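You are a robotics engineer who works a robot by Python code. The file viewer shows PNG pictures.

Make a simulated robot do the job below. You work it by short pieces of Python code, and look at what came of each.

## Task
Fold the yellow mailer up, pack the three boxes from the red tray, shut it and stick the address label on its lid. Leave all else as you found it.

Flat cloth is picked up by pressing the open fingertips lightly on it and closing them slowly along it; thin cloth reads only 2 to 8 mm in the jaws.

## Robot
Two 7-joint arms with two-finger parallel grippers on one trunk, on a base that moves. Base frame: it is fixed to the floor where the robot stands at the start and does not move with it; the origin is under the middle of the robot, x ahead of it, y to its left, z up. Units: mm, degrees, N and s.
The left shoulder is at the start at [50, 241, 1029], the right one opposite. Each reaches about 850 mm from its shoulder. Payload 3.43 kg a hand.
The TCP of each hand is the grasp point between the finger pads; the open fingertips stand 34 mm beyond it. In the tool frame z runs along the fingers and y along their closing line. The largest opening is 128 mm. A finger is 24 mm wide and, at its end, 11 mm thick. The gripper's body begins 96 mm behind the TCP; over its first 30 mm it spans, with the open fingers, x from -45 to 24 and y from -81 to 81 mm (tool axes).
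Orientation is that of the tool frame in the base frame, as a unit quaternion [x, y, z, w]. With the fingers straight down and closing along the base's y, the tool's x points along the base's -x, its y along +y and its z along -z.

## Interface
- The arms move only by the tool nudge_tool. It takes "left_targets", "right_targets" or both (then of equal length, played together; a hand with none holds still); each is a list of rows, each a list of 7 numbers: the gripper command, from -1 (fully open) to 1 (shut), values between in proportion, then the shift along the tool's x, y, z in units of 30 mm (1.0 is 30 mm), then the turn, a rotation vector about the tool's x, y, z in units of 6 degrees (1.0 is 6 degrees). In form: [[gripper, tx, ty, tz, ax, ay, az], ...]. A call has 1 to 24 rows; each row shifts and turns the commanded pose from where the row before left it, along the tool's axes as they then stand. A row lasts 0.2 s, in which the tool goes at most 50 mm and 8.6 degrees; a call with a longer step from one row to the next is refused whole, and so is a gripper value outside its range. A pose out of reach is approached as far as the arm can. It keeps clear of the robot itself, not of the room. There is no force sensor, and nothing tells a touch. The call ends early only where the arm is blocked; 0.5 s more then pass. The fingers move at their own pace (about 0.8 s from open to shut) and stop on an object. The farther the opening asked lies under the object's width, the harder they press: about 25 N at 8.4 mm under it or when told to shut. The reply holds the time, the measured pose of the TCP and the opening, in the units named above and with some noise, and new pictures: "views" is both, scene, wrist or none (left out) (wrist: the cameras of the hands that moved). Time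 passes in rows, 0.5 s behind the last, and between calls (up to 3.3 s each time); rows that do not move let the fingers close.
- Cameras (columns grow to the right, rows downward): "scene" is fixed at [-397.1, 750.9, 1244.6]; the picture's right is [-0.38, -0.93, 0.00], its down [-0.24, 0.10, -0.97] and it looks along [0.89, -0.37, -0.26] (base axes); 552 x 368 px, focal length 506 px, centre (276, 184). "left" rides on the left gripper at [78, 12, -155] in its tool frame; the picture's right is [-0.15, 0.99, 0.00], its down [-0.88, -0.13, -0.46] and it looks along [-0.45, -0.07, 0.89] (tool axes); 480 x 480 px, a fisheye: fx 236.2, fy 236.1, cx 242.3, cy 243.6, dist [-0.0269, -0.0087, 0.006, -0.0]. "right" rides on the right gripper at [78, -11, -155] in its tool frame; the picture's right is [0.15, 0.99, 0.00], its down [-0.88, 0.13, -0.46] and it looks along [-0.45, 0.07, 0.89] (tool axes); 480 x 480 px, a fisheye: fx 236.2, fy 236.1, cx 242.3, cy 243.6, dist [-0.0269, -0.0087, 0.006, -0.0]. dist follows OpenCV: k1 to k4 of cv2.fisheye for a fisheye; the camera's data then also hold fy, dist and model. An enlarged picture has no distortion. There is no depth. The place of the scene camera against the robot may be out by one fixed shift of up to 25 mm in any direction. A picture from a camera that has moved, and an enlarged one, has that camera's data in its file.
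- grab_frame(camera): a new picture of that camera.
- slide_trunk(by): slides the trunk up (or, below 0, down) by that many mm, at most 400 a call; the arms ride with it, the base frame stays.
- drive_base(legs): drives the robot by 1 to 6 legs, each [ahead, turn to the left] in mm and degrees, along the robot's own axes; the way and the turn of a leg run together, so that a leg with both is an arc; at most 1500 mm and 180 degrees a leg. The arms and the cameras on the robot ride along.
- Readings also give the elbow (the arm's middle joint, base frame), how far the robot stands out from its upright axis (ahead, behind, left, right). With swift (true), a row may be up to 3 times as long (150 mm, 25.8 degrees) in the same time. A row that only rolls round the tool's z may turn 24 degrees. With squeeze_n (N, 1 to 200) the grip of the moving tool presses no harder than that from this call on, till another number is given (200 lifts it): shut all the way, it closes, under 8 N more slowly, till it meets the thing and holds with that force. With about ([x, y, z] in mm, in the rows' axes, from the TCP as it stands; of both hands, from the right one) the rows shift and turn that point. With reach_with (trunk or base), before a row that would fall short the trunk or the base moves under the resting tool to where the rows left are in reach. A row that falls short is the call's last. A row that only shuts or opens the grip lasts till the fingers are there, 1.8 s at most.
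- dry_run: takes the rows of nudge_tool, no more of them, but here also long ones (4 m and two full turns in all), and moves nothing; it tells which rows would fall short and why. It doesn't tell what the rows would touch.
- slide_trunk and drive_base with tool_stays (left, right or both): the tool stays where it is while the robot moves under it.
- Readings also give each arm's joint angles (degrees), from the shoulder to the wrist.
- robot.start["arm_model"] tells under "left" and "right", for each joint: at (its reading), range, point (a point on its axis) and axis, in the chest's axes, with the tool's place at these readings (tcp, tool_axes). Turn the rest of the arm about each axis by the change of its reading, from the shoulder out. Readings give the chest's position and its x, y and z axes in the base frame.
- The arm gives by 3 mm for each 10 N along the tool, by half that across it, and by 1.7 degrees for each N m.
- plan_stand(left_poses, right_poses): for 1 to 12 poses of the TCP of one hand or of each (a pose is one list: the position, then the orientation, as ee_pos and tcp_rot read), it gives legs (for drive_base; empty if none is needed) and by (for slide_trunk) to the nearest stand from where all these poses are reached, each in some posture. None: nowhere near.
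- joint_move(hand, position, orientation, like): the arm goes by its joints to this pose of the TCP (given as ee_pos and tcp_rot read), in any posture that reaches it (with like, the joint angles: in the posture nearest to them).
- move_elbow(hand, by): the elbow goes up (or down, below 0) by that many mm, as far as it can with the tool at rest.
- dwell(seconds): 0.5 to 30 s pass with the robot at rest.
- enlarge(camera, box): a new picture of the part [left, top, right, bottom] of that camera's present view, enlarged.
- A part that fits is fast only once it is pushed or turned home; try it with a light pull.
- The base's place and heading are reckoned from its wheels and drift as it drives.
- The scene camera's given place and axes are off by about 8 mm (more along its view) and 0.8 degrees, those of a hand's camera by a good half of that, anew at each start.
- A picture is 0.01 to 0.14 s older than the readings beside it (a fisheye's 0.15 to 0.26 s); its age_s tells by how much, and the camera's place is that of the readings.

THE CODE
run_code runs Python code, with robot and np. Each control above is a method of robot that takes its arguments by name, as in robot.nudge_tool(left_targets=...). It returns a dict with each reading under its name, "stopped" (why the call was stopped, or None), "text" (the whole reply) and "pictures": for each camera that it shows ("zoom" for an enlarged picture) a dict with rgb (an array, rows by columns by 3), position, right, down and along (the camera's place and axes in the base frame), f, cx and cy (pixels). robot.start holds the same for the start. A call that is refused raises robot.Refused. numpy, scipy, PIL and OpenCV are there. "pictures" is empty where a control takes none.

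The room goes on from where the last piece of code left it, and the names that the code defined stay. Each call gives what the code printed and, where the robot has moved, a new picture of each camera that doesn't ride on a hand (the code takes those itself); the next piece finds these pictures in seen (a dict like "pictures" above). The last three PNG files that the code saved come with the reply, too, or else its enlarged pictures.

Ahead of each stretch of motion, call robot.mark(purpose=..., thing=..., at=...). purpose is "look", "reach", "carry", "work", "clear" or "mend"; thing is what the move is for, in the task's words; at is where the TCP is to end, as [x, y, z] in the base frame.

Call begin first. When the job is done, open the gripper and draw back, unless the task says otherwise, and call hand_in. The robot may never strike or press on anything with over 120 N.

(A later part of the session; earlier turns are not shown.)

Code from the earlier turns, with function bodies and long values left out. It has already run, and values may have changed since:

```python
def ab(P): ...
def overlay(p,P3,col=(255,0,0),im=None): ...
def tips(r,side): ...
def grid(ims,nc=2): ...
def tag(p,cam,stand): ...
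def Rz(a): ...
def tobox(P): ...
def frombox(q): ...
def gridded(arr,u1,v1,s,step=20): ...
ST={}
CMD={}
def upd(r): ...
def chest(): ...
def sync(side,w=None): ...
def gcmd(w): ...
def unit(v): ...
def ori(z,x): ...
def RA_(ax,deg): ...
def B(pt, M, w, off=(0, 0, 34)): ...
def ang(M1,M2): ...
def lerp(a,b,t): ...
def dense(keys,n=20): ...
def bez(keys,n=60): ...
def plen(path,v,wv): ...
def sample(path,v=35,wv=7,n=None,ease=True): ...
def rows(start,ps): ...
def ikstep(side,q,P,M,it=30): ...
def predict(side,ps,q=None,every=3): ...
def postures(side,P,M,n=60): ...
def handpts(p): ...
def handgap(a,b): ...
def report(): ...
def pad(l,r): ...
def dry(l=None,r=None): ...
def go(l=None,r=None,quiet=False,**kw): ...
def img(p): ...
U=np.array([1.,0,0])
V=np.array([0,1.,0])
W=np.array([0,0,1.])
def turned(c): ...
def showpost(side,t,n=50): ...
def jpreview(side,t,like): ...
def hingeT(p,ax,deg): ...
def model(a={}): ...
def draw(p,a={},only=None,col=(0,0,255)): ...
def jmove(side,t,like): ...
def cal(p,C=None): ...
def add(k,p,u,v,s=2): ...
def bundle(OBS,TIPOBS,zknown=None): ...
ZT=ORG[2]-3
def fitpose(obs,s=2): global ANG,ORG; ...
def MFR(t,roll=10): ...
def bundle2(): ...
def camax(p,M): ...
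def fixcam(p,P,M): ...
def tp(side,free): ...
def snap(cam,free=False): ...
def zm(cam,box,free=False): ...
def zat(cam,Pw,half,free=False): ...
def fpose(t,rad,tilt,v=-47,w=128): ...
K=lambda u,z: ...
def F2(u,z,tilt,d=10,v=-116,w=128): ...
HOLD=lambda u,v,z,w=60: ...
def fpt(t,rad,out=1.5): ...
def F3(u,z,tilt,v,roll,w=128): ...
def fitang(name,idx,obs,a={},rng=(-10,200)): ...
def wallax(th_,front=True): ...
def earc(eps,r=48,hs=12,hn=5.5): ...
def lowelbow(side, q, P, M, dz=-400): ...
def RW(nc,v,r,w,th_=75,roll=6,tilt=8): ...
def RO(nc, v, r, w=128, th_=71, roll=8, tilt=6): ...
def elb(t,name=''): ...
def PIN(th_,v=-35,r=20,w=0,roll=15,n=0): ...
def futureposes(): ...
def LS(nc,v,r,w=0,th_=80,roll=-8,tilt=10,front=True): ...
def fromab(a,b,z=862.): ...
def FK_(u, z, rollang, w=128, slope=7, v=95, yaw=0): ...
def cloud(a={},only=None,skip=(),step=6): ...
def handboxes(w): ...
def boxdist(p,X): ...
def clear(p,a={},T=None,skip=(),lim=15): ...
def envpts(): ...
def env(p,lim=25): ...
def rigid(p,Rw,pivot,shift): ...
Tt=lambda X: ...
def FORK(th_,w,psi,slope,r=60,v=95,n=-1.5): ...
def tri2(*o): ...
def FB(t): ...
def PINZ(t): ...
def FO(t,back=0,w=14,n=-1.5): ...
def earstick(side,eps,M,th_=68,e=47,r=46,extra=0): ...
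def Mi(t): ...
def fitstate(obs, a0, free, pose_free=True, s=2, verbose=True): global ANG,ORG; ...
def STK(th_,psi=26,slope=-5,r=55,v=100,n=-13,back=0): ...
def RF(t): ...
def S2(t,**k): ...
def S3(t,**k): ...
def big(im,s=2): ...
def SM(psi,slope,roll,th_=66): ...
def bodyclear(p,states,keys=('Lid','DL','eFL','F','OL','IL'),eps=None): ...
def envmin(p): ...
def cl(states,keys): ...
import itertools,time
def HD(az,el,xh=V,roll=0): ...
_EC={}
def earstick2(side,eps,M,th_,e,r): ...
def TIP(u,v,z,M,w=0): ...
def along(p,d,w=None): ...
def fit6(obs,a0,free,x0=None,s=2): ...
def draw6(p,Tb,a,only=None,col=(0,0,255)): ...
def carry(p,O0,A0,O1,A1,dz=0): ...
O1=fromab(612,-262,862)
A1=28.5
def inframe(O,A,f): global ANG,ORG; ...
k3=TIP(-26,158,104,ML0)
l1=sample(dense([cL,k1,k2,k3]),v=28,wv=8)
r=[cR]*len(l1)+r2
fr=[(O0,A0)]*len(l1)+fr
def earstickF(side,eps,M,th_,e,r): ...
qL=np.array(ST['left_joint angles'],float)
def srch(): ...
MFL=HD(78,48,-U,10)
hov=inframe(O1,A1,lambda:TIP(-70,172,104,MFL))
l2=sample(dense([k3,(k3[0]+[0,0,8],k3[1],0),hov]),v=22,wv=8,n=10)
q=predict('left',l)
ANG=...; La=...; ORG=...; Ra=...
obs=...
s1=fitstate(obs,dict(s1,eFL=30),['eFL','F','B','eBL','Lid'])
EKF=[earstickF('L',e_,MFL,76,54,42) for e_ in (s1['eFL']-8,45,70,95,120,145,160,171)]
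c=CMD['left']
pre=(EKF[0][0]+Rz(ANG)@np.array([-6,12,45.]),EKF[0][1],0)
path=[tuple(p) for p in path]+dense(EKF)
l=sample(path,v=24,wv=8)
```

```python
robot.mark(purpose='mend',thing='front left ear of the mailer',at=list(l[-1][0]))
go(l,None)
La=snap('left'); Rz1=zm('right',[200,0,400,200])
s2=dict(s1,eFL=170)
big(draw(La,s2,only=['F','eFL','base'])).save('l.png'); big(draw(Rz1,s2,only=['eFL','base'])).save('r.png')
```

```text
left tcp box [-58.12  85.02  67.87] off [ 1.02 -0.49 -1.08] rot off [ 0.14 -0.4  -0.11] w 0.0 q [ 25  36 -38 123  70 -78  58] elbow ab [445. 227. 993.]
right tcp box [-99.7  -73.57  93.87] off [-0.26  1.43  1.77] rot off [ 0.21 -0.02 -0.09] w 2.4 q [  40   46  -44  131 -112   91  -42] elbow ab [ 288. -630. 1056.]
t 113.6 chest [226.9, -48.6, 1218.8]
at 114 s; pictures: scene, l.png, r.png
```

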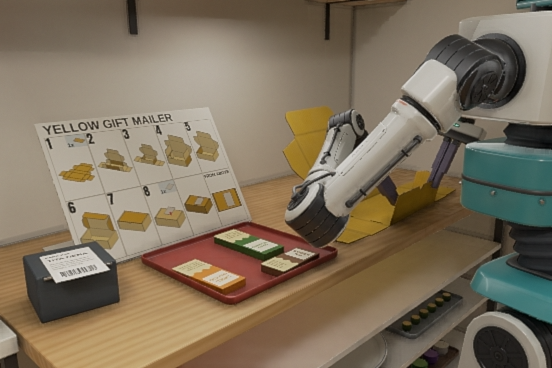

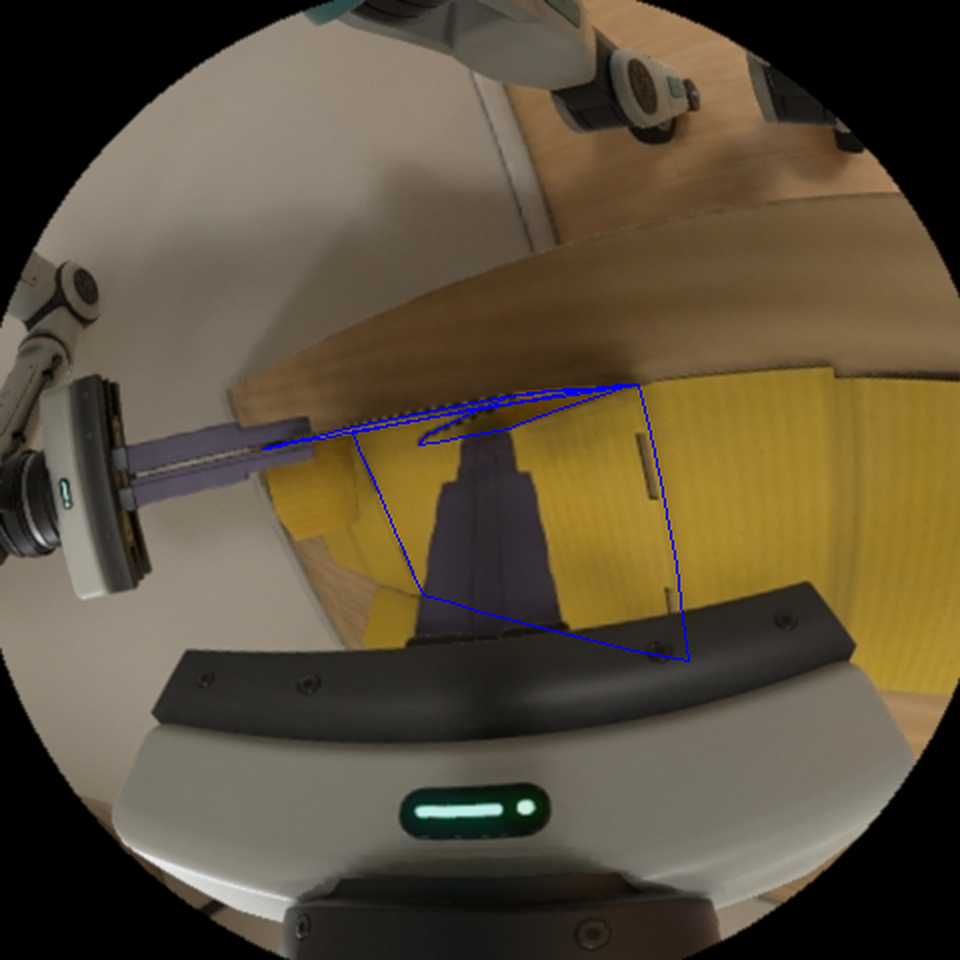

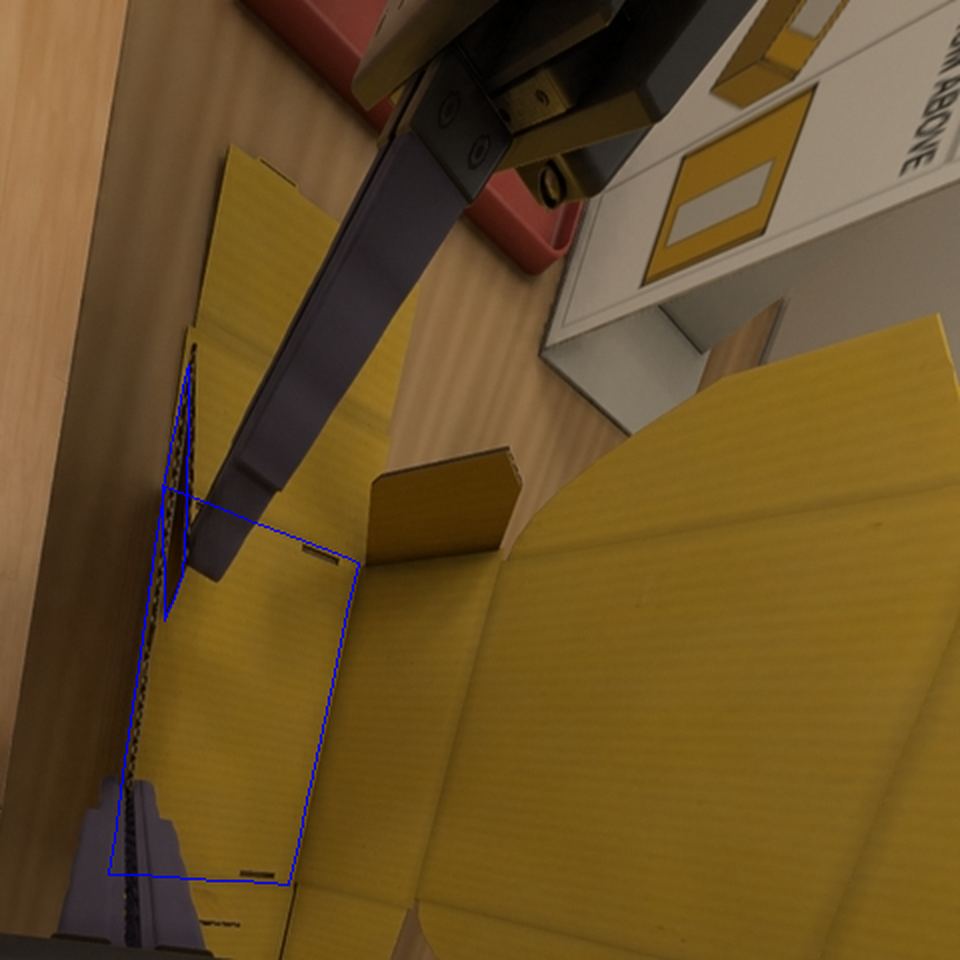

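```python
base=dict(F=76,B=46.6,Lid=10,eFL=87,eFR=83,eBL=80)
MLH=HD(95,60,-U)
kL=[CMD['left'],earstickF('L',145,MFL,76,54,44),earstickF('L',118,HD(80,50,-U,8),76,54,50),earstickF('L',95,HD(82,52,-U,6),76,52,64),TIP(-38,124,104,HD(85,54,-U,4)),TIP(-15,72,100,HD(90,57,-U)),TIP(-2,38,55,MLH),TIP(0,26,1.5,MLH)]
l=sample(dense(kL),v=30,wv=8)
for p in l: print(np.round(tobox(p[0]+p[1][:,2]*34)),clear(p,base,lim=25),env(p),round(handgap(p,CMD['right'])))
predict('left',l)
```

```text
[-52.  73.  48.] ['F/f- 24', 'eFL/f+thick -7'] [] 122
[-38.  97.  57.] ['eFL/f+ -5'] [] 147
[-40. 122.  70.] ['eFL/f- -5'] [] 170
[-39. 124.  97.] ['eFL/f+ 13'] [] 173
[-29. 104. 102.] ['eFL/f+ 15'] [] 152
[-18.  78. 100.] [] [] 130
[-10.  59.  82.] [] [] 117
[-3. 42. 60.] [] [] 108
[-1. 33. 33.] ['base/f+ 24'] [] 107
[-0. 28. 11.] ['base/f+ 4', 'eFL/rail 23'] ['table 5'] 111
[ 0. 26.  2.] ['base/f+ -4', 'eFL/rail 14'] ['table -4'] 112
left 0 [ 26  38 -36 122  73 -78  57] err 0 elbow ab [447. 233. 999.] wrist [ 584.  -12. 1108.]
left 3 [ 31  45 -30 129  78 -86  69] err 0 elbow ab [ 459.  261. 1032.] wrist [ 573.   21. 1173.]
left 6 [ 41  31 -42 121  64 -90  80] err 0 elbow ab [ 503.  187. 1022.] wrist [ 586.  -61. 1171.]
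left 9 [ 37  27 -49 112  53 -83  77] err 0 elbow ab [ 491.  166. 1001.] wrist [ 591.  -99. 1104.]
left 10 [ 37  26 -50 111  52 -82  76] err 0 elbow ab [489. 165. 998.] wrist [ 591. -101. 1094.]
at 114 s; pictures: none, as the robot has not moved
```

```python
robot.mark(purpose='reach',thing='floor of the mailer',at=list(l[-1][0]))
go(l,None)
La=snap('left'); Rz1=zm('right',[200,0,400,200])
big(draw(La,base,only=['F','eFL','base','eFR'])).save('l.png'); big(draw(Rz1,base,only=['eFL','base','eBL'])).save('r.png')
qR=np.array(ST['right_joint angles'],float)
t0=time.time()
for eps,thw,e,r_,azs in [(0,46,62,50,[-95,-105,-115]),(30,52,58,42,[-100,-112,-124]),(60,53,58,34,[-110,-125,-140]),(95,48,60,26,[-120,-140,-160]),(130,44,60,22,[-140,-160,-180]),(168,40,60,22,[-140,-160,-180])]:
    XD=cl([dict(base,B=thw-6),dict(base,B=thw+(8 if eps<120 else 4))],['DR','Lid']); XF=cl([dict(base,B=thw,F=70)],['eFR','F','OR','IR','base'])
    res=[]
    for az,el,roll in itertools.product(azs,[42,50,58,66],[-25,0,25]):
        M=HD(az,el,unit(V+W),roll); p=earstick2('R',eps,M,thw,e,r_); ev=envmin(p)
        dD=boxdist(p,XD)[0]; dF=boxdist(p,XF)[0]
        q,err,pts=ikstep('right',qR,p[0],p[1],60); eb=ab(pts[3])[1]
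        res.append((min(dD-8,dF*2,ev['table']*2,ev['wall']-15,eb+665,(99-abs(q[5]))*5 ,30-err*5,q[3]-10,handgap(CMD['left'],p)-10),az,el,roll,round(dD),round(dF),round(ev['table']),round(ev['wall']),round(eb),np.round(q).astype(int).tolist(),np.round(tobox(p[0]+p[1][:,2]*34))))
    res.sort(key=lambda x:-x[0]); print(eps); [print('  ',np.round(x[0]),x[1:]) for x in res[:6]]
```

```text
left tcp box [-1.54 43.57 36.67] off [-0.06  0.64  5.72] rot off [-0.16 -0.15 -0.25] w 0.0 q [ 37  26 -49 112  53 -82  76] elbow ab [491. 166. 998.]
right tcp box [-99.87 -75.99  89.67] off [-0.44 -0.98 -2.43] rot off [ 0.39 -0.02 -0.32] w 2.4 q [  39   46  -44  130 -112   91  -42] elbow ab [ 284. -630. 1056.]
t 116.4 chest [226.3, -49.2, 1219.0]
0
   6.0 (-105, 42, 25, 48, 40, 3, 29, -526, [66, 17, -38, 20, -91, 88, -85], array([ 133., -176.,   14.]))
   5.0 (-95, 58, 25, 43, 39, 5, 83, -494, [74, 10, -45, 15, -103, 91, -81], array([ 132., -177.,   13.]))
   3.0 (-105, 42, -25, 46, 43, 1, 30, -527, [66, 17, -40, 20, -89, 88, -135], array([ 133., -176.,   13.]))
   2.0 (-105, 42, 0, 50, 43, 1, 30, -518, [68, 15, -39, 15, -90, 88, -113], array([ 135., -176.,   11.]))
   0.0 (-95, 58, -25, 28, 44, 0, 83, -489, [74, 10, -48, 12, -100, 90, -132], array([ 136., -177.,    8.]))
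   0.0 (-105, 50, -25, 42, 44, 0, 56, -533, [65, 19, -43, 30, -94, 86, -126], array([ 135., -176.,   10.]))
30
   30.0 (-124, 50, -25, 47, 27, 25, 75, -603, [47, 37, -38, 76, -97, 76, -101], array([  98., -177.,   35.]))
   30.0 (-100, 50, 0, 46, 27, 28, 52, -567, [60, 27, -41, 49, -93, 92, -92], array([  94., -175.,   37.]))
   30.0 (-112, 50, -25, 46, 28, 26, 61, -590, [53, 33, -39, 65, -93, 84, -109], array([  95., -175.,   37.]))
   30.0 (-124, 50, 25, 52, 26, 26, 74, -595, [46, 35, -34, 76, -99, 78, -52], array([  99., -178.,   34.]))
   30.0 (-124, 50, 0, 49, 25, 24, 75, -599, [47, 36, -36, 75, -98, 77, -77], array([  99., -178.,   34.]))
   30.0 (-124, 42, 25, 51, 27, 27, 52, -598, [41, 36, -31, 75, -92, 74, -58], array([  98., -176.,   36.]))
60
   30.0 (-140, 50, 25, 50, 39, 40, 123, -615, [35, 42, -32, 100, -110, 71, -33], array([  67., -160.,   49.]))
   30.0 (-140, 50, 0, 49, 37, 38, 122, -622, [37, 44, -35, 100, -109, 69, -58], array([  67., -161.,   49.]))
   30.0 (-125, 50, 25, 50, 40, 41, 93, -610, [41, 40, -33, 89, -100, 77, -44], array([  66., -159.,   49.]))
   30.0 (-125, 50, 0, 49, 38, 39, 93, -614, [42, 41, -35, 89, -98, 76, -69], array([  66., -159.,   49.]))
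   30.0 (-125, 58, 25, 50, 41, 42, 120, -603, [46, 37, -37, 89, -105, 84, -40], array([  66., -159.,   49.]))
   30.0 (-125, 58, 0, 50, 39, 40, 120, -608, [47, 38, -39, 89, -104, 82, -64], array([  66., -159.,   49.]))
95
   30.0 (-160, 58, 25, 58, 37, 49, 201, -599, [39, 37, -39, 113, -131, 83, -11], array([  51., -130.,   57.]))
   30.0 (-140, 42, 25, 58, 37, 48, 134, -617, [27, 44, -29, 108, -110, 62, -31], array([  52., -127.,   58.]))
   30.0 (-160, 42, 0, 60, 23, 46, 195, -619, [25, 45, -35, 120, -136, 60, -31], array([  52., -129.,   58.]))
   30.0 (-160, 50, 25, 58, 30, 48, 192, -605, [31, 40, -35, 117, -134, 73, -9], array([  52., -129.,   57.]))
   30.0 (-140, 42, 0, 60, 38, 46, 134, -625, [28, 46, -32, 108, -108, 60, -55], array([  52., -127.,   58.]))
   30.0 (-140, 50, -25, 61, 39, 47, 156, -626, [37, 45, -39, 107, -111, 68, -74], array([  51., -125.,   57.]))
130
   30.0 (-140, 42, 25, 58, 26, 42, 176, -598, [27, 39, -32, 110, -117, 63, -26], array([ 58., -87.,  52.]))
   30.0 (-160, 58, -25, 61, 37, 44, 261, -595, [45, 36, -50, 113, -132, 81, -53], array([ 57., -90.,  52.]))
   30.0 (-140, 42, 0, 61, 17, 40, 175, -607, [29, 41, -35, 110, -116, 60, -49], array([ 58., -86.,  52.]))
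   30.0 (-160, 58, 0, 60, 40, 43, 260, -586, [42, 34, -46, 113, -134, 83, -30], array([ 57., -90.,  52.]))
   30.0 (-140, 50, 0, 60, 30, 41, 195, -601, [36, 38, -39, 108, -118, 70, -45], array([ 58., -87.,  51.]))
   30.0 (-160, 66, 25, 59, 43, 46, 251, -566, [47, 29, -46, 107, -131, 93, -10], array([ 55., -91.,  52.]))
168
   30.0 (-140, 58, 0, 44, 17, 20, 247, -566, [44, 29, -46, 99, -124, 78, -43], array([ 81., -59.,  28.]))
   30.0 (-140, 58, 25, 42, 18, 21, 247, -557, [42, 27, -43, 99, -126, 80, -20], array([ 81., -60.,  28.]))
   30.0 (-140, 66, 0, 45, 19, 22, 271, -552, [50, 25, -50, 94, -124, 86, -43], array([ 80., -60.,  28.]))
   30.0 (-140, 66, -25, 46, 20, 23, 271, -560, [52, 27, -53, 95, -122, 84, -67], array([ 80., -60.,  29.]))
   30.0 (-140, 66, 25, 43, 20, 23, 265, -544, [48, 23, -46, 95, -126, 88, -20], array([ 79., -60.,  29.]))
   30.0 (-140, 50, 0, 43, 16, 18, 224, -576, [38, 32, -42, 103, -123, 69, -45], array([ 82., -59.,  29.]))
at 116 s; pictures: scene, l.png, r.png
```

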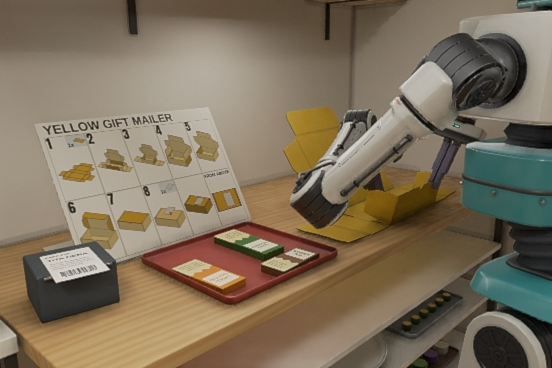

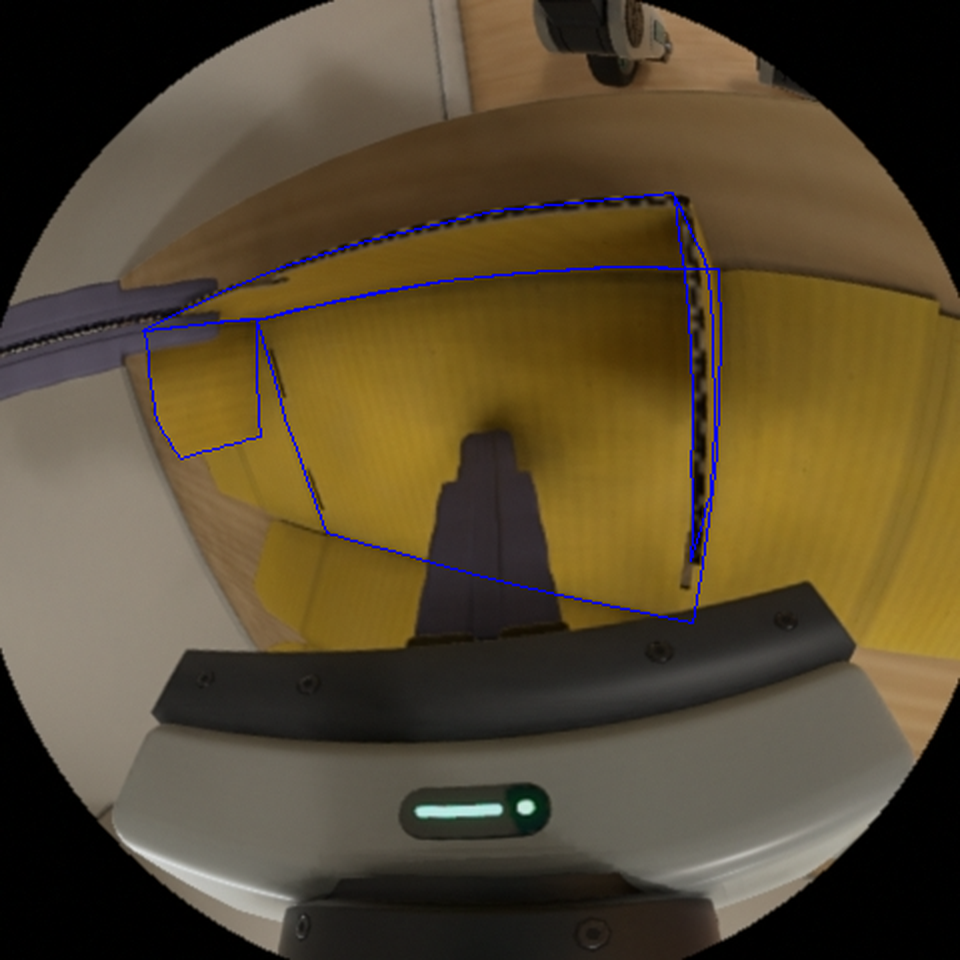

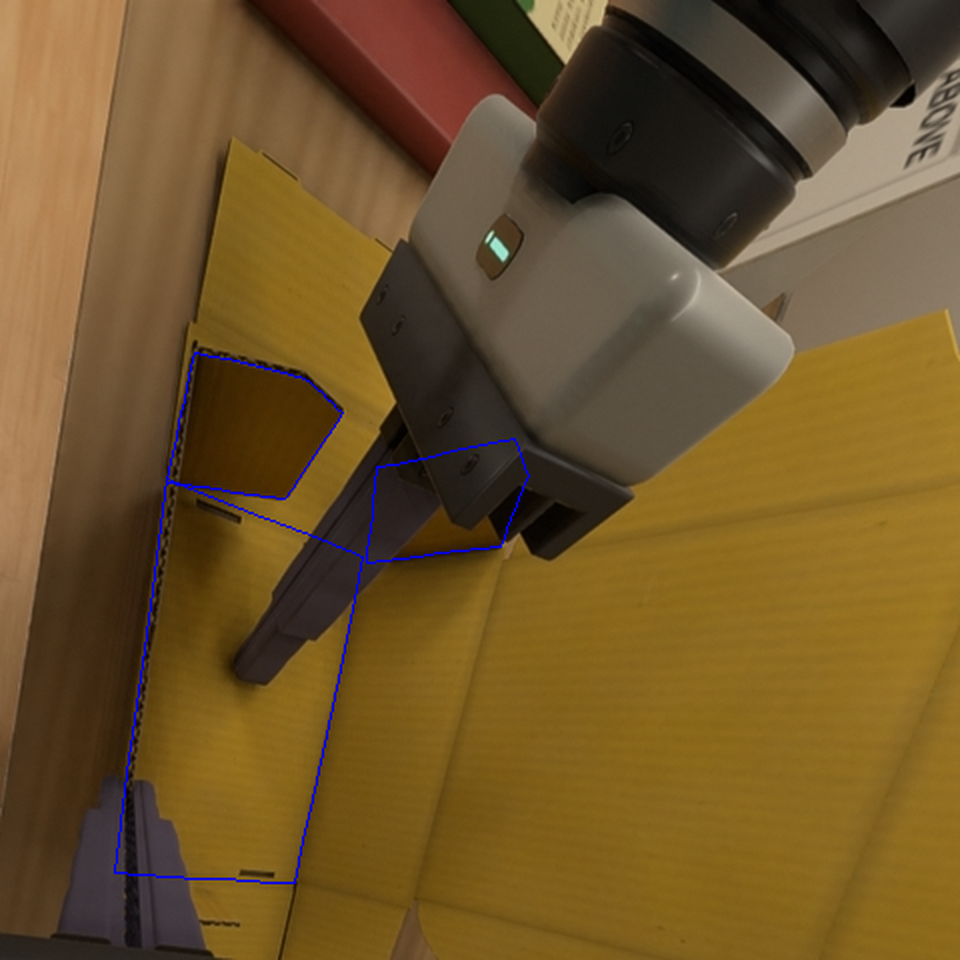

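```python
def hookdepth(p,thw):
    # how far the tip lies inside the ear outline (in the ear's plane), measured for the tip's upper edge
    h,rr,nn=wallax(thw,False); M=Rz(ANG).T@p[1]; t=tobox(p[0]+p[1][:,2]*34)
    C=[t+M[:,0]*sx*12+M[:,1]*sy*11 for sx in(-1,1) for sy in(-1,1)]; C.sort(key=lambda c:-(c-h)@nn)
    return [(round(-c[1]-118),round((c-h)@rr),round((c-h)@nn)) for c in C[:2]]
XD=cl([dict(base,B=43),dict(base,B=50)],['DR','Lid']); XF=cl([dict(base,F=70)],['eFR','F','OR','IR','base'])
for e,r_ in [(66,56),(62,60),(68,60)]:
    res=[]
    for az,el,roll in itertools.product([-95,-102,-110,-118],[36,42,48,54],[0,20,40]):
        M=HD(az,el,unit(V+W),roll); p=earstick2('R',0,M,46.6,e,r_); ev=envmin(p)
        dD=boxdist(p,XD)[0]; dF=boxdist(p,XF)[0]
        q,err,pts=ikstep('right',qR,p[0],p[1],60); eb=ab(pts[3])[1]
        res.append((min(dD-5,dF*2,ev['table']*2,ev['wall']-15,(99-abs(q[5]))*5 ,30-err*5,q[3]-5),az,el,roll,round(dD),round(ev['table']),round(ev['wall']),round(eb),np.round(q).astype(int).tolist(),np.round(tobox(p[0]+p[1][:,2]*34)),hookdepth(p,46.6)))
    res.sort(key=lambda x:-x[0]); print(e,r_); [print('  ',np.round(x[0]),x[1:]) for x in res[:5]]
```

```text
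66 56
   26.0 (-102, 54, 20, 47, 13, 65, -529, [67, 18, -42, 31, -99, 90, -79], array([ 133., -181.,   21.]), [(50, 55, -17), (67, 39, -20)])
   24.0 (-110, 54, 20, 47, 12, 70, -548, [61, 22, -40, 44, -100, 86, -72], array([ 135., -181.,   20.]), [(49, 55, -21), (67, 39, -24)])
   24.0 (-102, 54, 40, 43, 12, 66, -527, [67, 17, -41, 30, -100, 90, -59], array([ 133., -181.,   21.]), [(63, 40, -18), (49, 60, -21)])
   23.0 (-110, 48, 20, 48, 11, 49, -550, [60, 23, -38, 41, -95, 85, -77], array([ 135., -180.,   20.]), [(50, 56, -19), (66, 39, -24)])
   22.0 (-102, 54, 0, 43, 11, 65, -524, [68, 17, -43, 28, -98, 89, -101], array([ 135., -181.,   19.]), [(52, 50, -19), (71, 40, -28)])
62 60
   30.0 (-110, 54, 20, 42, 16, 74, -547, [61, 22, -40, 45, -100, 86, -71], array([ 137., -177.,   23.]), [(45, 59, -20), (63, 43, -23)])
   30.0 (-110, 48, 20, 42, 15, 53, -549, [60, 23, -38, 42, -95, 85, -76], array([ 137., -176.,   24.]), [(46, 60, -18), (62, 43, -23)])
   26.0 (-102, 54, 20, 41, 17, 69, -527, [67, 17, -42, 31, -99, 90, -78], array([ 135., -177.,   25.]), [(46, 59, -16), (63, 43, -19)])
   26.0 (-118, 42, 20, 43, 13, 44, -563, [53, 26, -34, 51, -92, 79, -75], array([ 140., -176.,   22.]), [(46, 61, -22), (60, 43, -28)])
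   26.0 (-118, 54, 20, 42, 13, 82, -557, [57, 25, -39, 54, -102, 82, -66], array([ 141., -177.,   20.]), [(45, 59, -25), (62, 43, -28)])
68 60
   30.0 (-118, 54, 20, 46, 17, 76, -562, [57, 26, -39, 55, -102, 82, -66], array([ 136., -183.,   24.]), [(51, 59, -20), (68, 43, -23)])
   30.0 (-110, 54, 20, 46, 18, 68, -550, [61, 23, -40, 45, -100, 86, -71], array([ 134., -183.,   26.]), [(51, 59, -16), (69, 43, -19)])
   30.0 (-110, 54, 40, 42, 16, 69, -548, [61, 22, -39, 44, -101, 87, -52], array([ 135., -183.,   25.]), [(64, 44, -17), (51, 64, -20)])
   30.0 (-118, 48, 20, 46, 16, 56, -566, [54, 27, -36, 54, -97, 80, -70], array([ 137., -182.,   25.]), [(51, 60, -18), (67, 43, -23)])
   30.0 (-110, 48, 20, 45, 18, 47, -552, [60, 23, -38, 42, -95, 86, -76], array([ 134., -182.,   26.]), [(52, 60, -15), (68, 43, -20)])
at 116 s; pictures: none, as the robot has not moved
```

```python
c=CMD['right']
r=[along(c,0,44),along(c,-12,44),along(c,-32,44),(along(c,-44,44)[0]+Rz(ANG)@np.array([6,0,0]),c[1],44)]
predict('right',r,every=1)
robot.mark(purpose='clear',thing='front wall of the mailer',at=list(r[-1][0]))
go(None,r)
La=snap('left'); Ra=snap('right')
big(draw(La,base,only=['F','eFL','base','eFR'])).save('l.png'); big(draw(Ra,base,only=['F','eFL','base','eBL','eBR','eFR'])).save('r.png')
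```

```text
right 0 [  40   46  -44  130 -112   91  -42] err 0 elbow ab [ 286. -628. 1054.] wrist [ 467. -417. 1169.]
right 1 [  41   46  -43  131 -110   93  -41] err 0 elbow ab [ 287. -631. 1059.] wrist [ 464. -420. 1180.]
right 2 [  43   47  -41  132 -106   94  -41] err 0 elbow ab [ 288. -636. 1068.] wrist [ 460. -427. 1198.]
right 3 [  44   47  -40  132 -104   96  -41] err 0 elbow ab [ 293. -637. 1072.] wrist [ 463. -430. 1210.]
left tcp box [-1.46 43.3  36.17] off [0.02 0.36 5.22] rot off [-0.23 -0.3   0.05] w 0.0 q [ 37  26 -49 112  53 -82  76] elbow ab [488. 164. 997.]
right tcp box [-103.44  -88.62  131.77] off [ 0.15 -0.04 -0.93] rot off [-0.2  -0.28 -0.02] w 44.4 q [  44   47  -40  132 -105   95  -40] elbow ab [ 295. -637. 1074.]
t 118.8 chest [225.8, -48.9, 1218.8]
at 119 s; pictures: scene, l.png, r.png
```

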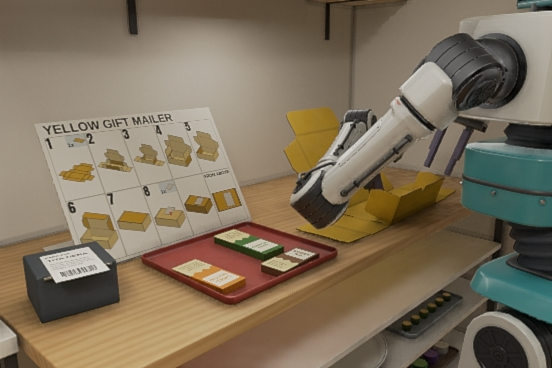

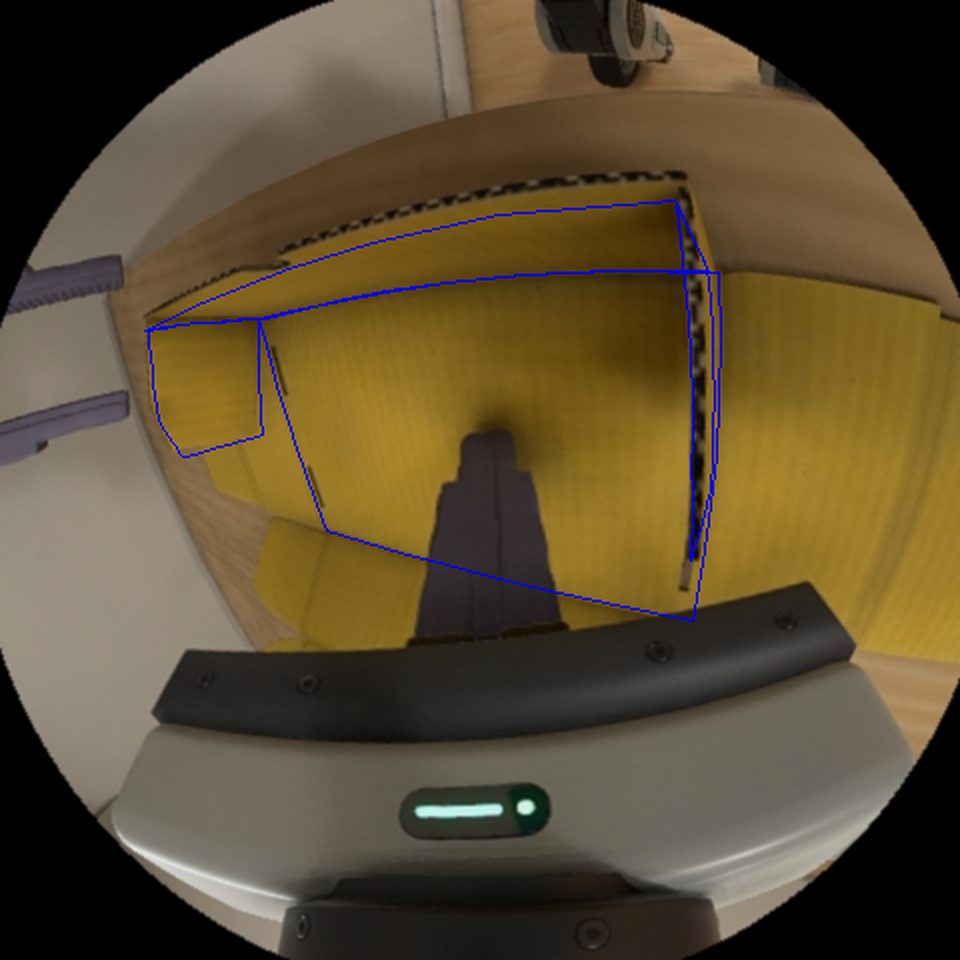

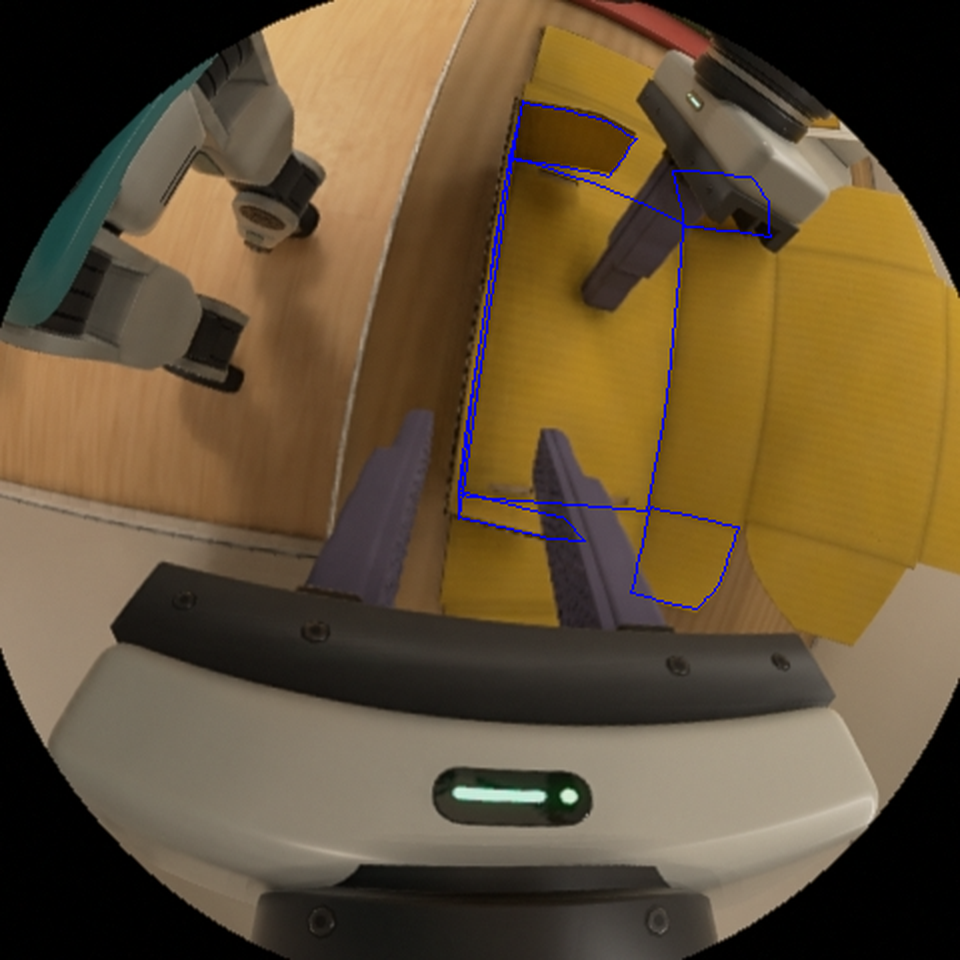

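```python
base['F']=69
MB0=HD(-110,54,unit(V+W),20)
E0=earstick2('R',0,MB0,46.6,66,59)
h,rr,nn=wallax(46.6,False); off=-Rz(ANG)@nn*4
E0o=(E0[0]+off,E0[1],0); pre=along(E0o,-42)
c=CMD['right']
kR=[c,TIP(-30,-110,112,HD(-135,69,V),25),TIP(70,-195,95,HD(-120,63,unit(V+W),12),0),pre]
r=sample(dense(kR),v=36,wv=8)
for p in r+[along(E0o,-20),E0o]: print(np.round(tobox(p[0]+p[1][:,2]*34)),round(p[2]),clear(p,base,lim=20),env(p,30))
q=predict('right',r+[along(E0o,-20),E0o],every=2)
robot.mark(purpose='reach',thing='back right ear of the mailer',at=list(pre[0]))
go(None,r)
La=snap('left'); Ra=snap('right')
Rz1=zm('right',[140,90,340,290])
big(draw(Rz1,base,only=['B','base','eBR','DR','OR'])).save('r.png')
```

```text
[-79. -86. 104.] 39 ['F/f- 19'] []
[ -50. -101.  109.] 31 ['eFR/f- 19'] []
[ -22. -117.  111.] 23 ['eFR/f- 17'] []
[   2. -138.  106.] 17 [] []
[  26. -158.  102.] 11 [] []
[  51. -179.   98.] 5 [] []
[  75. -196.   91.] 0 [] []
[ 101. -200.   74.] 0 [] []
[ 120. -202.   61.] 0 ['eBR/f- 19'] []
[ 130. -204.   55.] 0 ['eBR/f- 13'] []
[ 134. -192.   37.] 0 ['eBR/f- 4'] ['table 29']
[ 138. -181.   21.] 0 ['eBR/f- 4'] ['table 13']
right 0 [  46   46  -41  128 -105   96  -42] err 0 elbow ab [ 301. -634. 1076.] wrist [ 478. -434. 1213.]
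right 2 [  52   42  -42  115 -106   97  -49] err 0 elbow ab [ 328. -624. 1084.] wrist [ 534. -454. 1221.]
right 4 [  53   40  -40   98 -104   95  -53] err 0 elbow ab [ 338. -619. 1086.] wrist [ 590. -510. 1208.]
right 6 [  57   36  -39   78 -102   93  -57] err 0 elbow ab [ 362. -604. 1092.] wrist [ 644. -565. 1190.]
right 8 [  62   27  -38   52 -100   91  -68] err 0 elbow ab [ 401. -570. 1100.] wrist [ 697. -602. 1142.]
right 10 [  63   23  -39   44 -100   88  -72] err 0 elbow ab [ 414. -552. 1100.] wrist [ 711. -596. 1114.]
right 11 [  62   21  -39   42 -101   86  -73] err 0 elbow ab [ 416. -544. 1094.] wrist [ 714. -585. 1098.]
left tcp box [-1.38 43.25 36.27] off [0.11 0.32 5.32] rot off [-0.23 -0.3   0.05] w 0.0 q [ 37  26 -49 112  53 -82  76] elbow ab [493. 164. 999.]
right tcp box [ 122.64 -221.51   83.07] off [-0.12  1.15  0.78] rot off [-0.09 -0.03 -0.14] w 0.1 q [ 64  25 -39  45 -99  90 -71] elbow ab [ 411. -563. 1105.]
t 121.4 chest [226.0, -48.1, 1216.8]
at 121 s; pictures: scene, r.png
```

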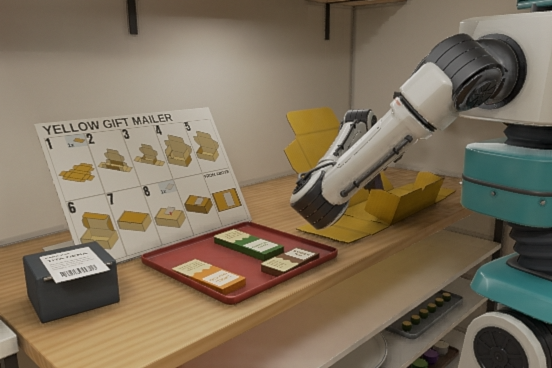

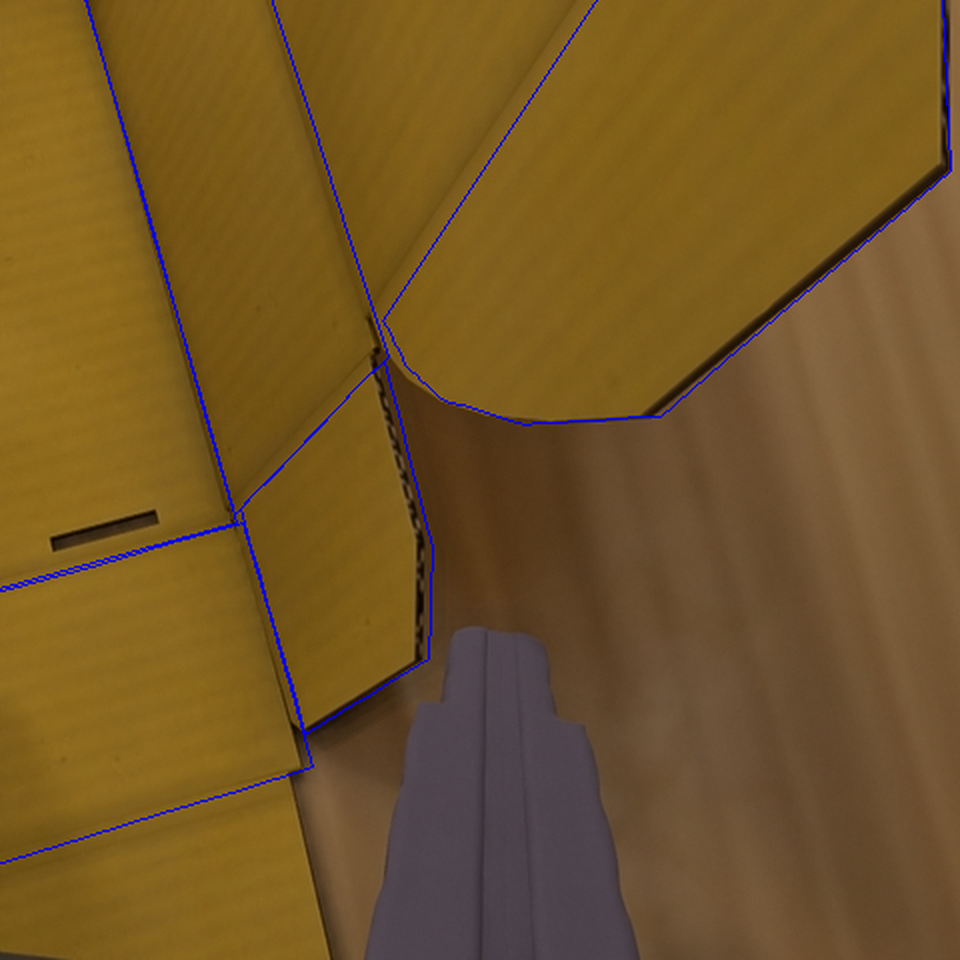

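```python
SR=[(0,46.6,60,57,-110,53,20),(15,49,58,50,-112,52,20),(32,52,57,43,-116,52,20),(60,52,58,35,-126,54,18),(95,48,59,28,-138,56,12),(130,44,60,24,-145,59,4),(150,42,60,23,-146,61,0),(169,40,60,23,-146,63,0)]
EKR=[earstick2('R',eps,HD(az,el,unit(V+W),ro),thw,e,r_) for eps,thw,e,r_,az,el,ro in SR]
E0o=(EKR[0][0]+off,EKR[0][1],0)
rI=sample(dense([CMD['right'],along(E0o,-18),E0o]),v=18,wv=8)
rS=sample(dense([E0o]+EKR[1:]),v=20,wv=8)
def earcontact(p,side,thw,e0):
    for eps in np.arange(e0,180,2.):
        key=(side,eps,thw)
        if key not in _EC: _EC[key]=cloud({'B':thw,'eB'+side:eps},only=['eB'+side],step=3)['eB'+side]
        X=_EC[key]@Rz(ANG).T+[ORG[0],ORG[1],ZT]
        if boxdist(p,X)[0]>=1.4: break
    return eps
e0=0
for p in rI: print('in',np.round(tobox(p[0]+p[1][:,2]*34)),clear(p,base,lim=12),env(p,20))
for p in rS:
    # last blocked angle
    eps_=[e_ for e_ in np.arange(0,180,3.) if boxdist(p,cloud({'B':48,'eBR':e_},only=['eBR'],step=4)['eBR']@Rz(ANG).T+[ORG[0],ORG[1],ZT])[0]<1.5]
    print(np.round(tobox(p[0]+p[1][:,2]*34)),(eps_[0],eps_[-1]) if eps_ else None,clear(p,base,skip=('eBR',),lim=20),env(p,20),round(handgap(CMD['left'],p)))
predict('right',rI+rS)
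```

```text
in [ 133. -200.   48.] ['eBR/f- 7'] []
in [ 138. -192.   35.] ['eBR/f- 9'] []
in [ 144. -184.   23.] ['eBR/f- 11'] ['table 15']
in [ 146. -178.   14.] ['eBR/f-thick 6'] ['table 6']
in [ 148. -175.    9.] ['eBR/f-thick 4'] ['table 1']
[ 139. -176.   15.] (np.float64(3.0), np.float64(3.0)) [] ['table 7'] 217
[ 122. -177.   25.] (np.float64(0.0), np.float64(12.0)) [] ['table 17'] 211
[ 105. -176.   33.] (np.float64(0.0), np.float64(27.0)) [] [] 203
[  90. -172.   40.] (np.float64(6.0), np.float64(39.0)) [] [] 193
[  75. -164.   46.] (np.float64(21.0), np.float64(54.0)) [] [] 182
[  64. -152.   52.] (np.float64(36.0), np.float64(69.0)) [] [] 169
[  57. -136.   56.] (np.float64(54.0), np.float64(87.0)) [] [] 152
[  54. -120.   57.] (np.float64(69.0), np.float64(102.0)) [] [] 132
[  56. -101.   54.] (np.float64(84.0), np.float64(120.0)) [] [] 113
[ 61. -84.  50.] (np.float64(93.0), np.float64(135.0)) [] [] 92
[ 69. -70.  41.] (np.float64(105.0), np.float64(153.0)) [] [] 70
[ 78. -63.  32.] (np.float64(108.0), np.float64(165.0)) ['B/f+ 14'] [] 58
[ 82. -60.  28.] (np.float64(111.0), np.float64(171.0)) ['base/f- 18', 'B/f+ 8'] [] 52
right 0 [ 64  24 -39  44 -99  89 -72] err 0 elbow ab [ 414. -556. 1104.] wrist [ 710. -605. 1125.]
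right 3 [  63   19  -40   37 -100   85  -76] err 0 elbow ab [ 425. -535. 1097.] wrist [ 721. -585. 1088.]
right 6 [ 57  26 -38  54 -99  86 -68] err 0 elbow ab [ 393. -562. 1075.] wrist [ 691. -588. 1097.]
right 9 [  45   37  -35   85 -101   81  -51] err 0 elbow ab [ 327. -603. 1050.] wrist [ 616. -558. 1123.]
right 12 [  42   39  -39  105 -115   79  -37] err 0 elbow ab [ 312. -608. 1044.] wrist [ 566. -479. 1141.]
right 15 [  47   31  -48  103 -125   82  -38] err 0 elbow ab [ 353. -575. 1041.] wrist [ 581. -405. 1137.]
right 17 [  49   27  -51   98 -126   82  -39] err 0 elbow ab [ 368. -560. 1041.] wrist [ 600. -389. 1128.]
at 121 s; pictures: none, as the robot has not moved
```

```python
E0=earstick2('R',0,HD(-109,52,unit(V+W),20),46.6,64,59); E0o=(E0[0]+off*0.7,E0[1],0)
EKR[1]=earstick2('R',15,HD(-111,52,unit(V+W),20),49,58,52)
rI=sample(dense([CMD['right'],along(E0o,-18),E0o]),v=18,wv=8)
rS=sample(dense([E0o]+EKR[1:]),v=20,wv=8)
for p in rI+rS[:4]: print('in',np.round(tobox(p[0]+p[1][:,2]*34)),clear(p,base,lim=12),env(p,20))
ok=min(envmin(p)['table'] for p in rI+rS)>8; print(ok,len(rS))
if ok:
    robot.mark(purpose='work',thing='back right ear of the mailer',at=list(rS[-1][0]))
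    go(None,rI+rS[:8])
    La=snap('left'); Ra=snap('right')
    s2=dict(base,eBR=100,B=48)
    big(draw(Ra,s2,only=['B','base','eBR','DR','OR'])).save('r.png'); big(draw(La,s2,only=['B','base','eBR','DR','OR'])).save('l.png')
```

```text
in [ 131. -199.   48.] ['eBR/f- 6'] []
in [ 134. -189.   35.] ['eBR/f- 4'] []
in [ 137. -182.   26.] ['eBR/f- 4'] ['table 18']
in [ 138. -179.   21.] ['eBR/f- 4'] ['table 13']
in [ 129. -178.   25.] ['eBR/f- -5'] ['table 17']
in [ 112. -177.   32.] ['eBR/f+ -5'] []
in [  96. -175.   37.] ['eBR/f+ 2'] []
in [  82. -168.   43.] [] []
True 13
left tcp box [-1.34 43.12 36.27] off [0.15 0.18 5.32] rot off [-0.23 -0.3   0.05] w 0.0 q [ 37  26 -49 112  52 -82  76] elbow ab [492. 163. 999.]
right tcp box [  41.53 -125.53   86.37] off [1.1  1.55 1.87] rot off [-0.2  -0.29 -0.15] w 0.1 q [  42   38  -40  105 -117   79  -37] elbow ab [ 314. -605. 1045.]
t 124.4 chest [226.5, -48.0, 1218.5]
at 124 s; pictures: scene, r.png, l.png
```

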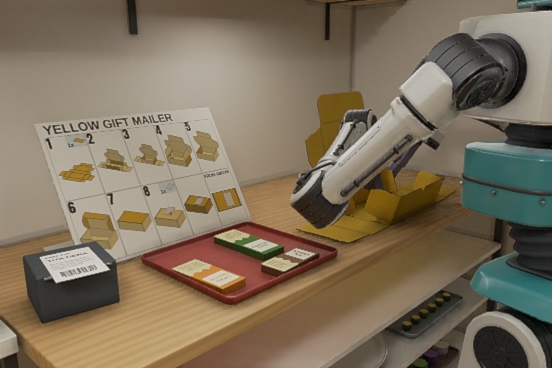

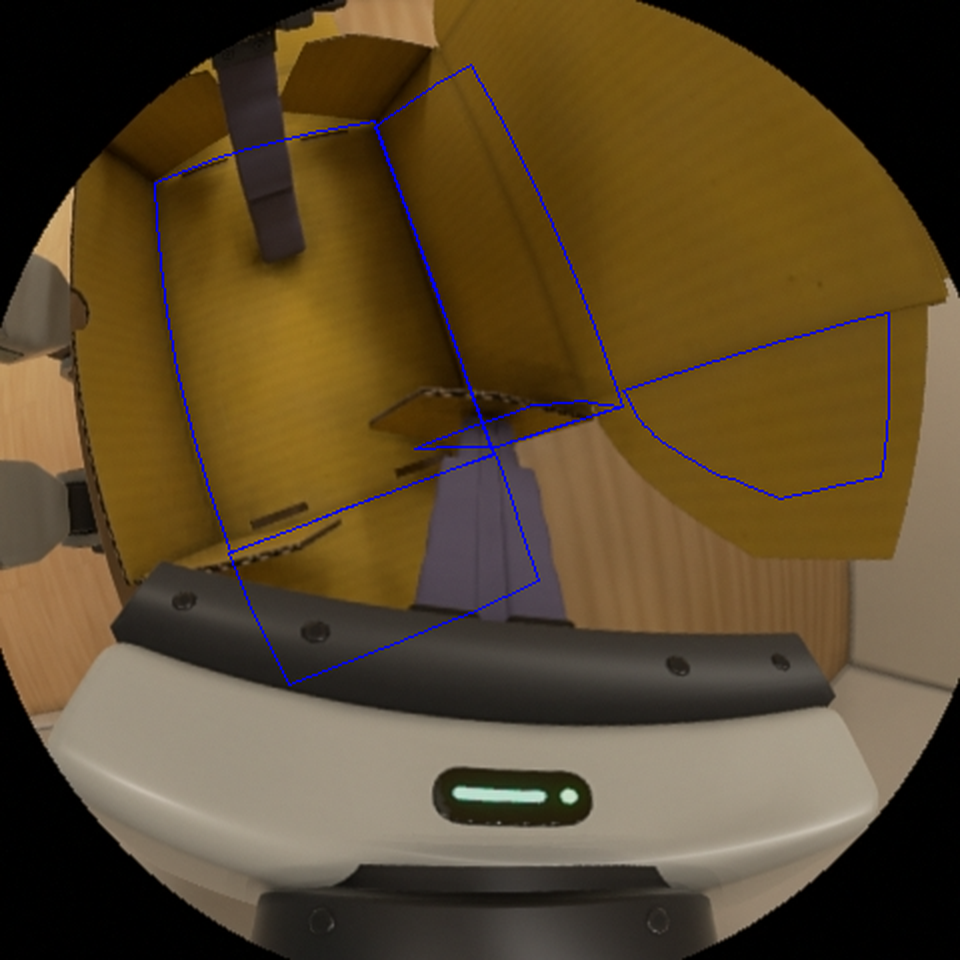

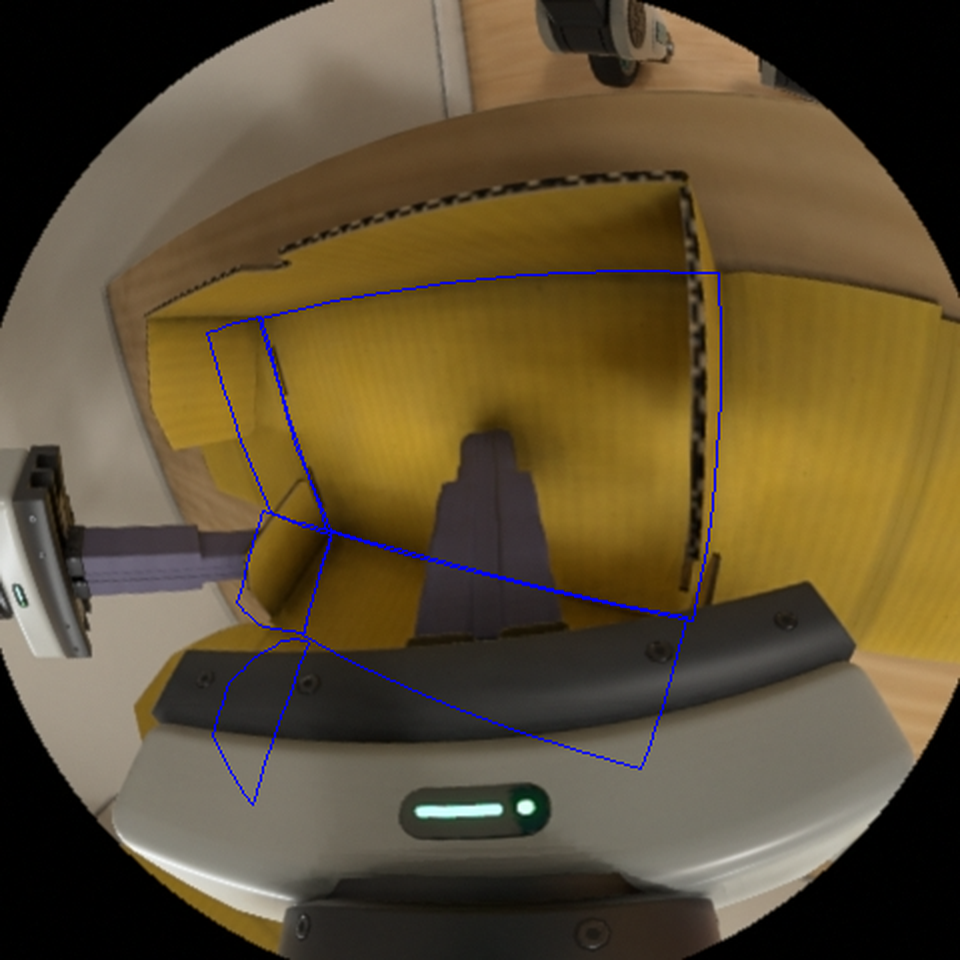

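```python
go(None,rS[8:11])
La=snap('left'); Ra=snap('right')
s2=dict(base,eBR=160,B=55)
Rz1=zm('right',[140,100,340,300]); Lz=zm('left',[70,190,230,350])
big(draw(Rz1,s2,only=['B','base','eBR','DR'])).save('r.png'); big(draw(Lz,s2,only=['B','base','eBR','DR'])).save('l.png')
```

```text
left tcp box [-1.34 43.12 36.27] off [0.15 0.18 5.32] rot off [-0.32 -0.2  -0.09] w 0.0 q [ 37  26 -49 112  52 -82  76] elbow ab [492. 163. 999.]
right tcp box [ 56.95 -76.43  71.87] off [0.32 2.14 1.69] rot off [-0.23 -0.09 -0.23] w 0.1 q [  47   30  -49  103 -126   82  -38] elbow ab [ 355. -572. 1039.]
t 125.4 chest [226.4, -48.0, 1218.5]
at 125 s; pictures: scene, r.png, l.png
```

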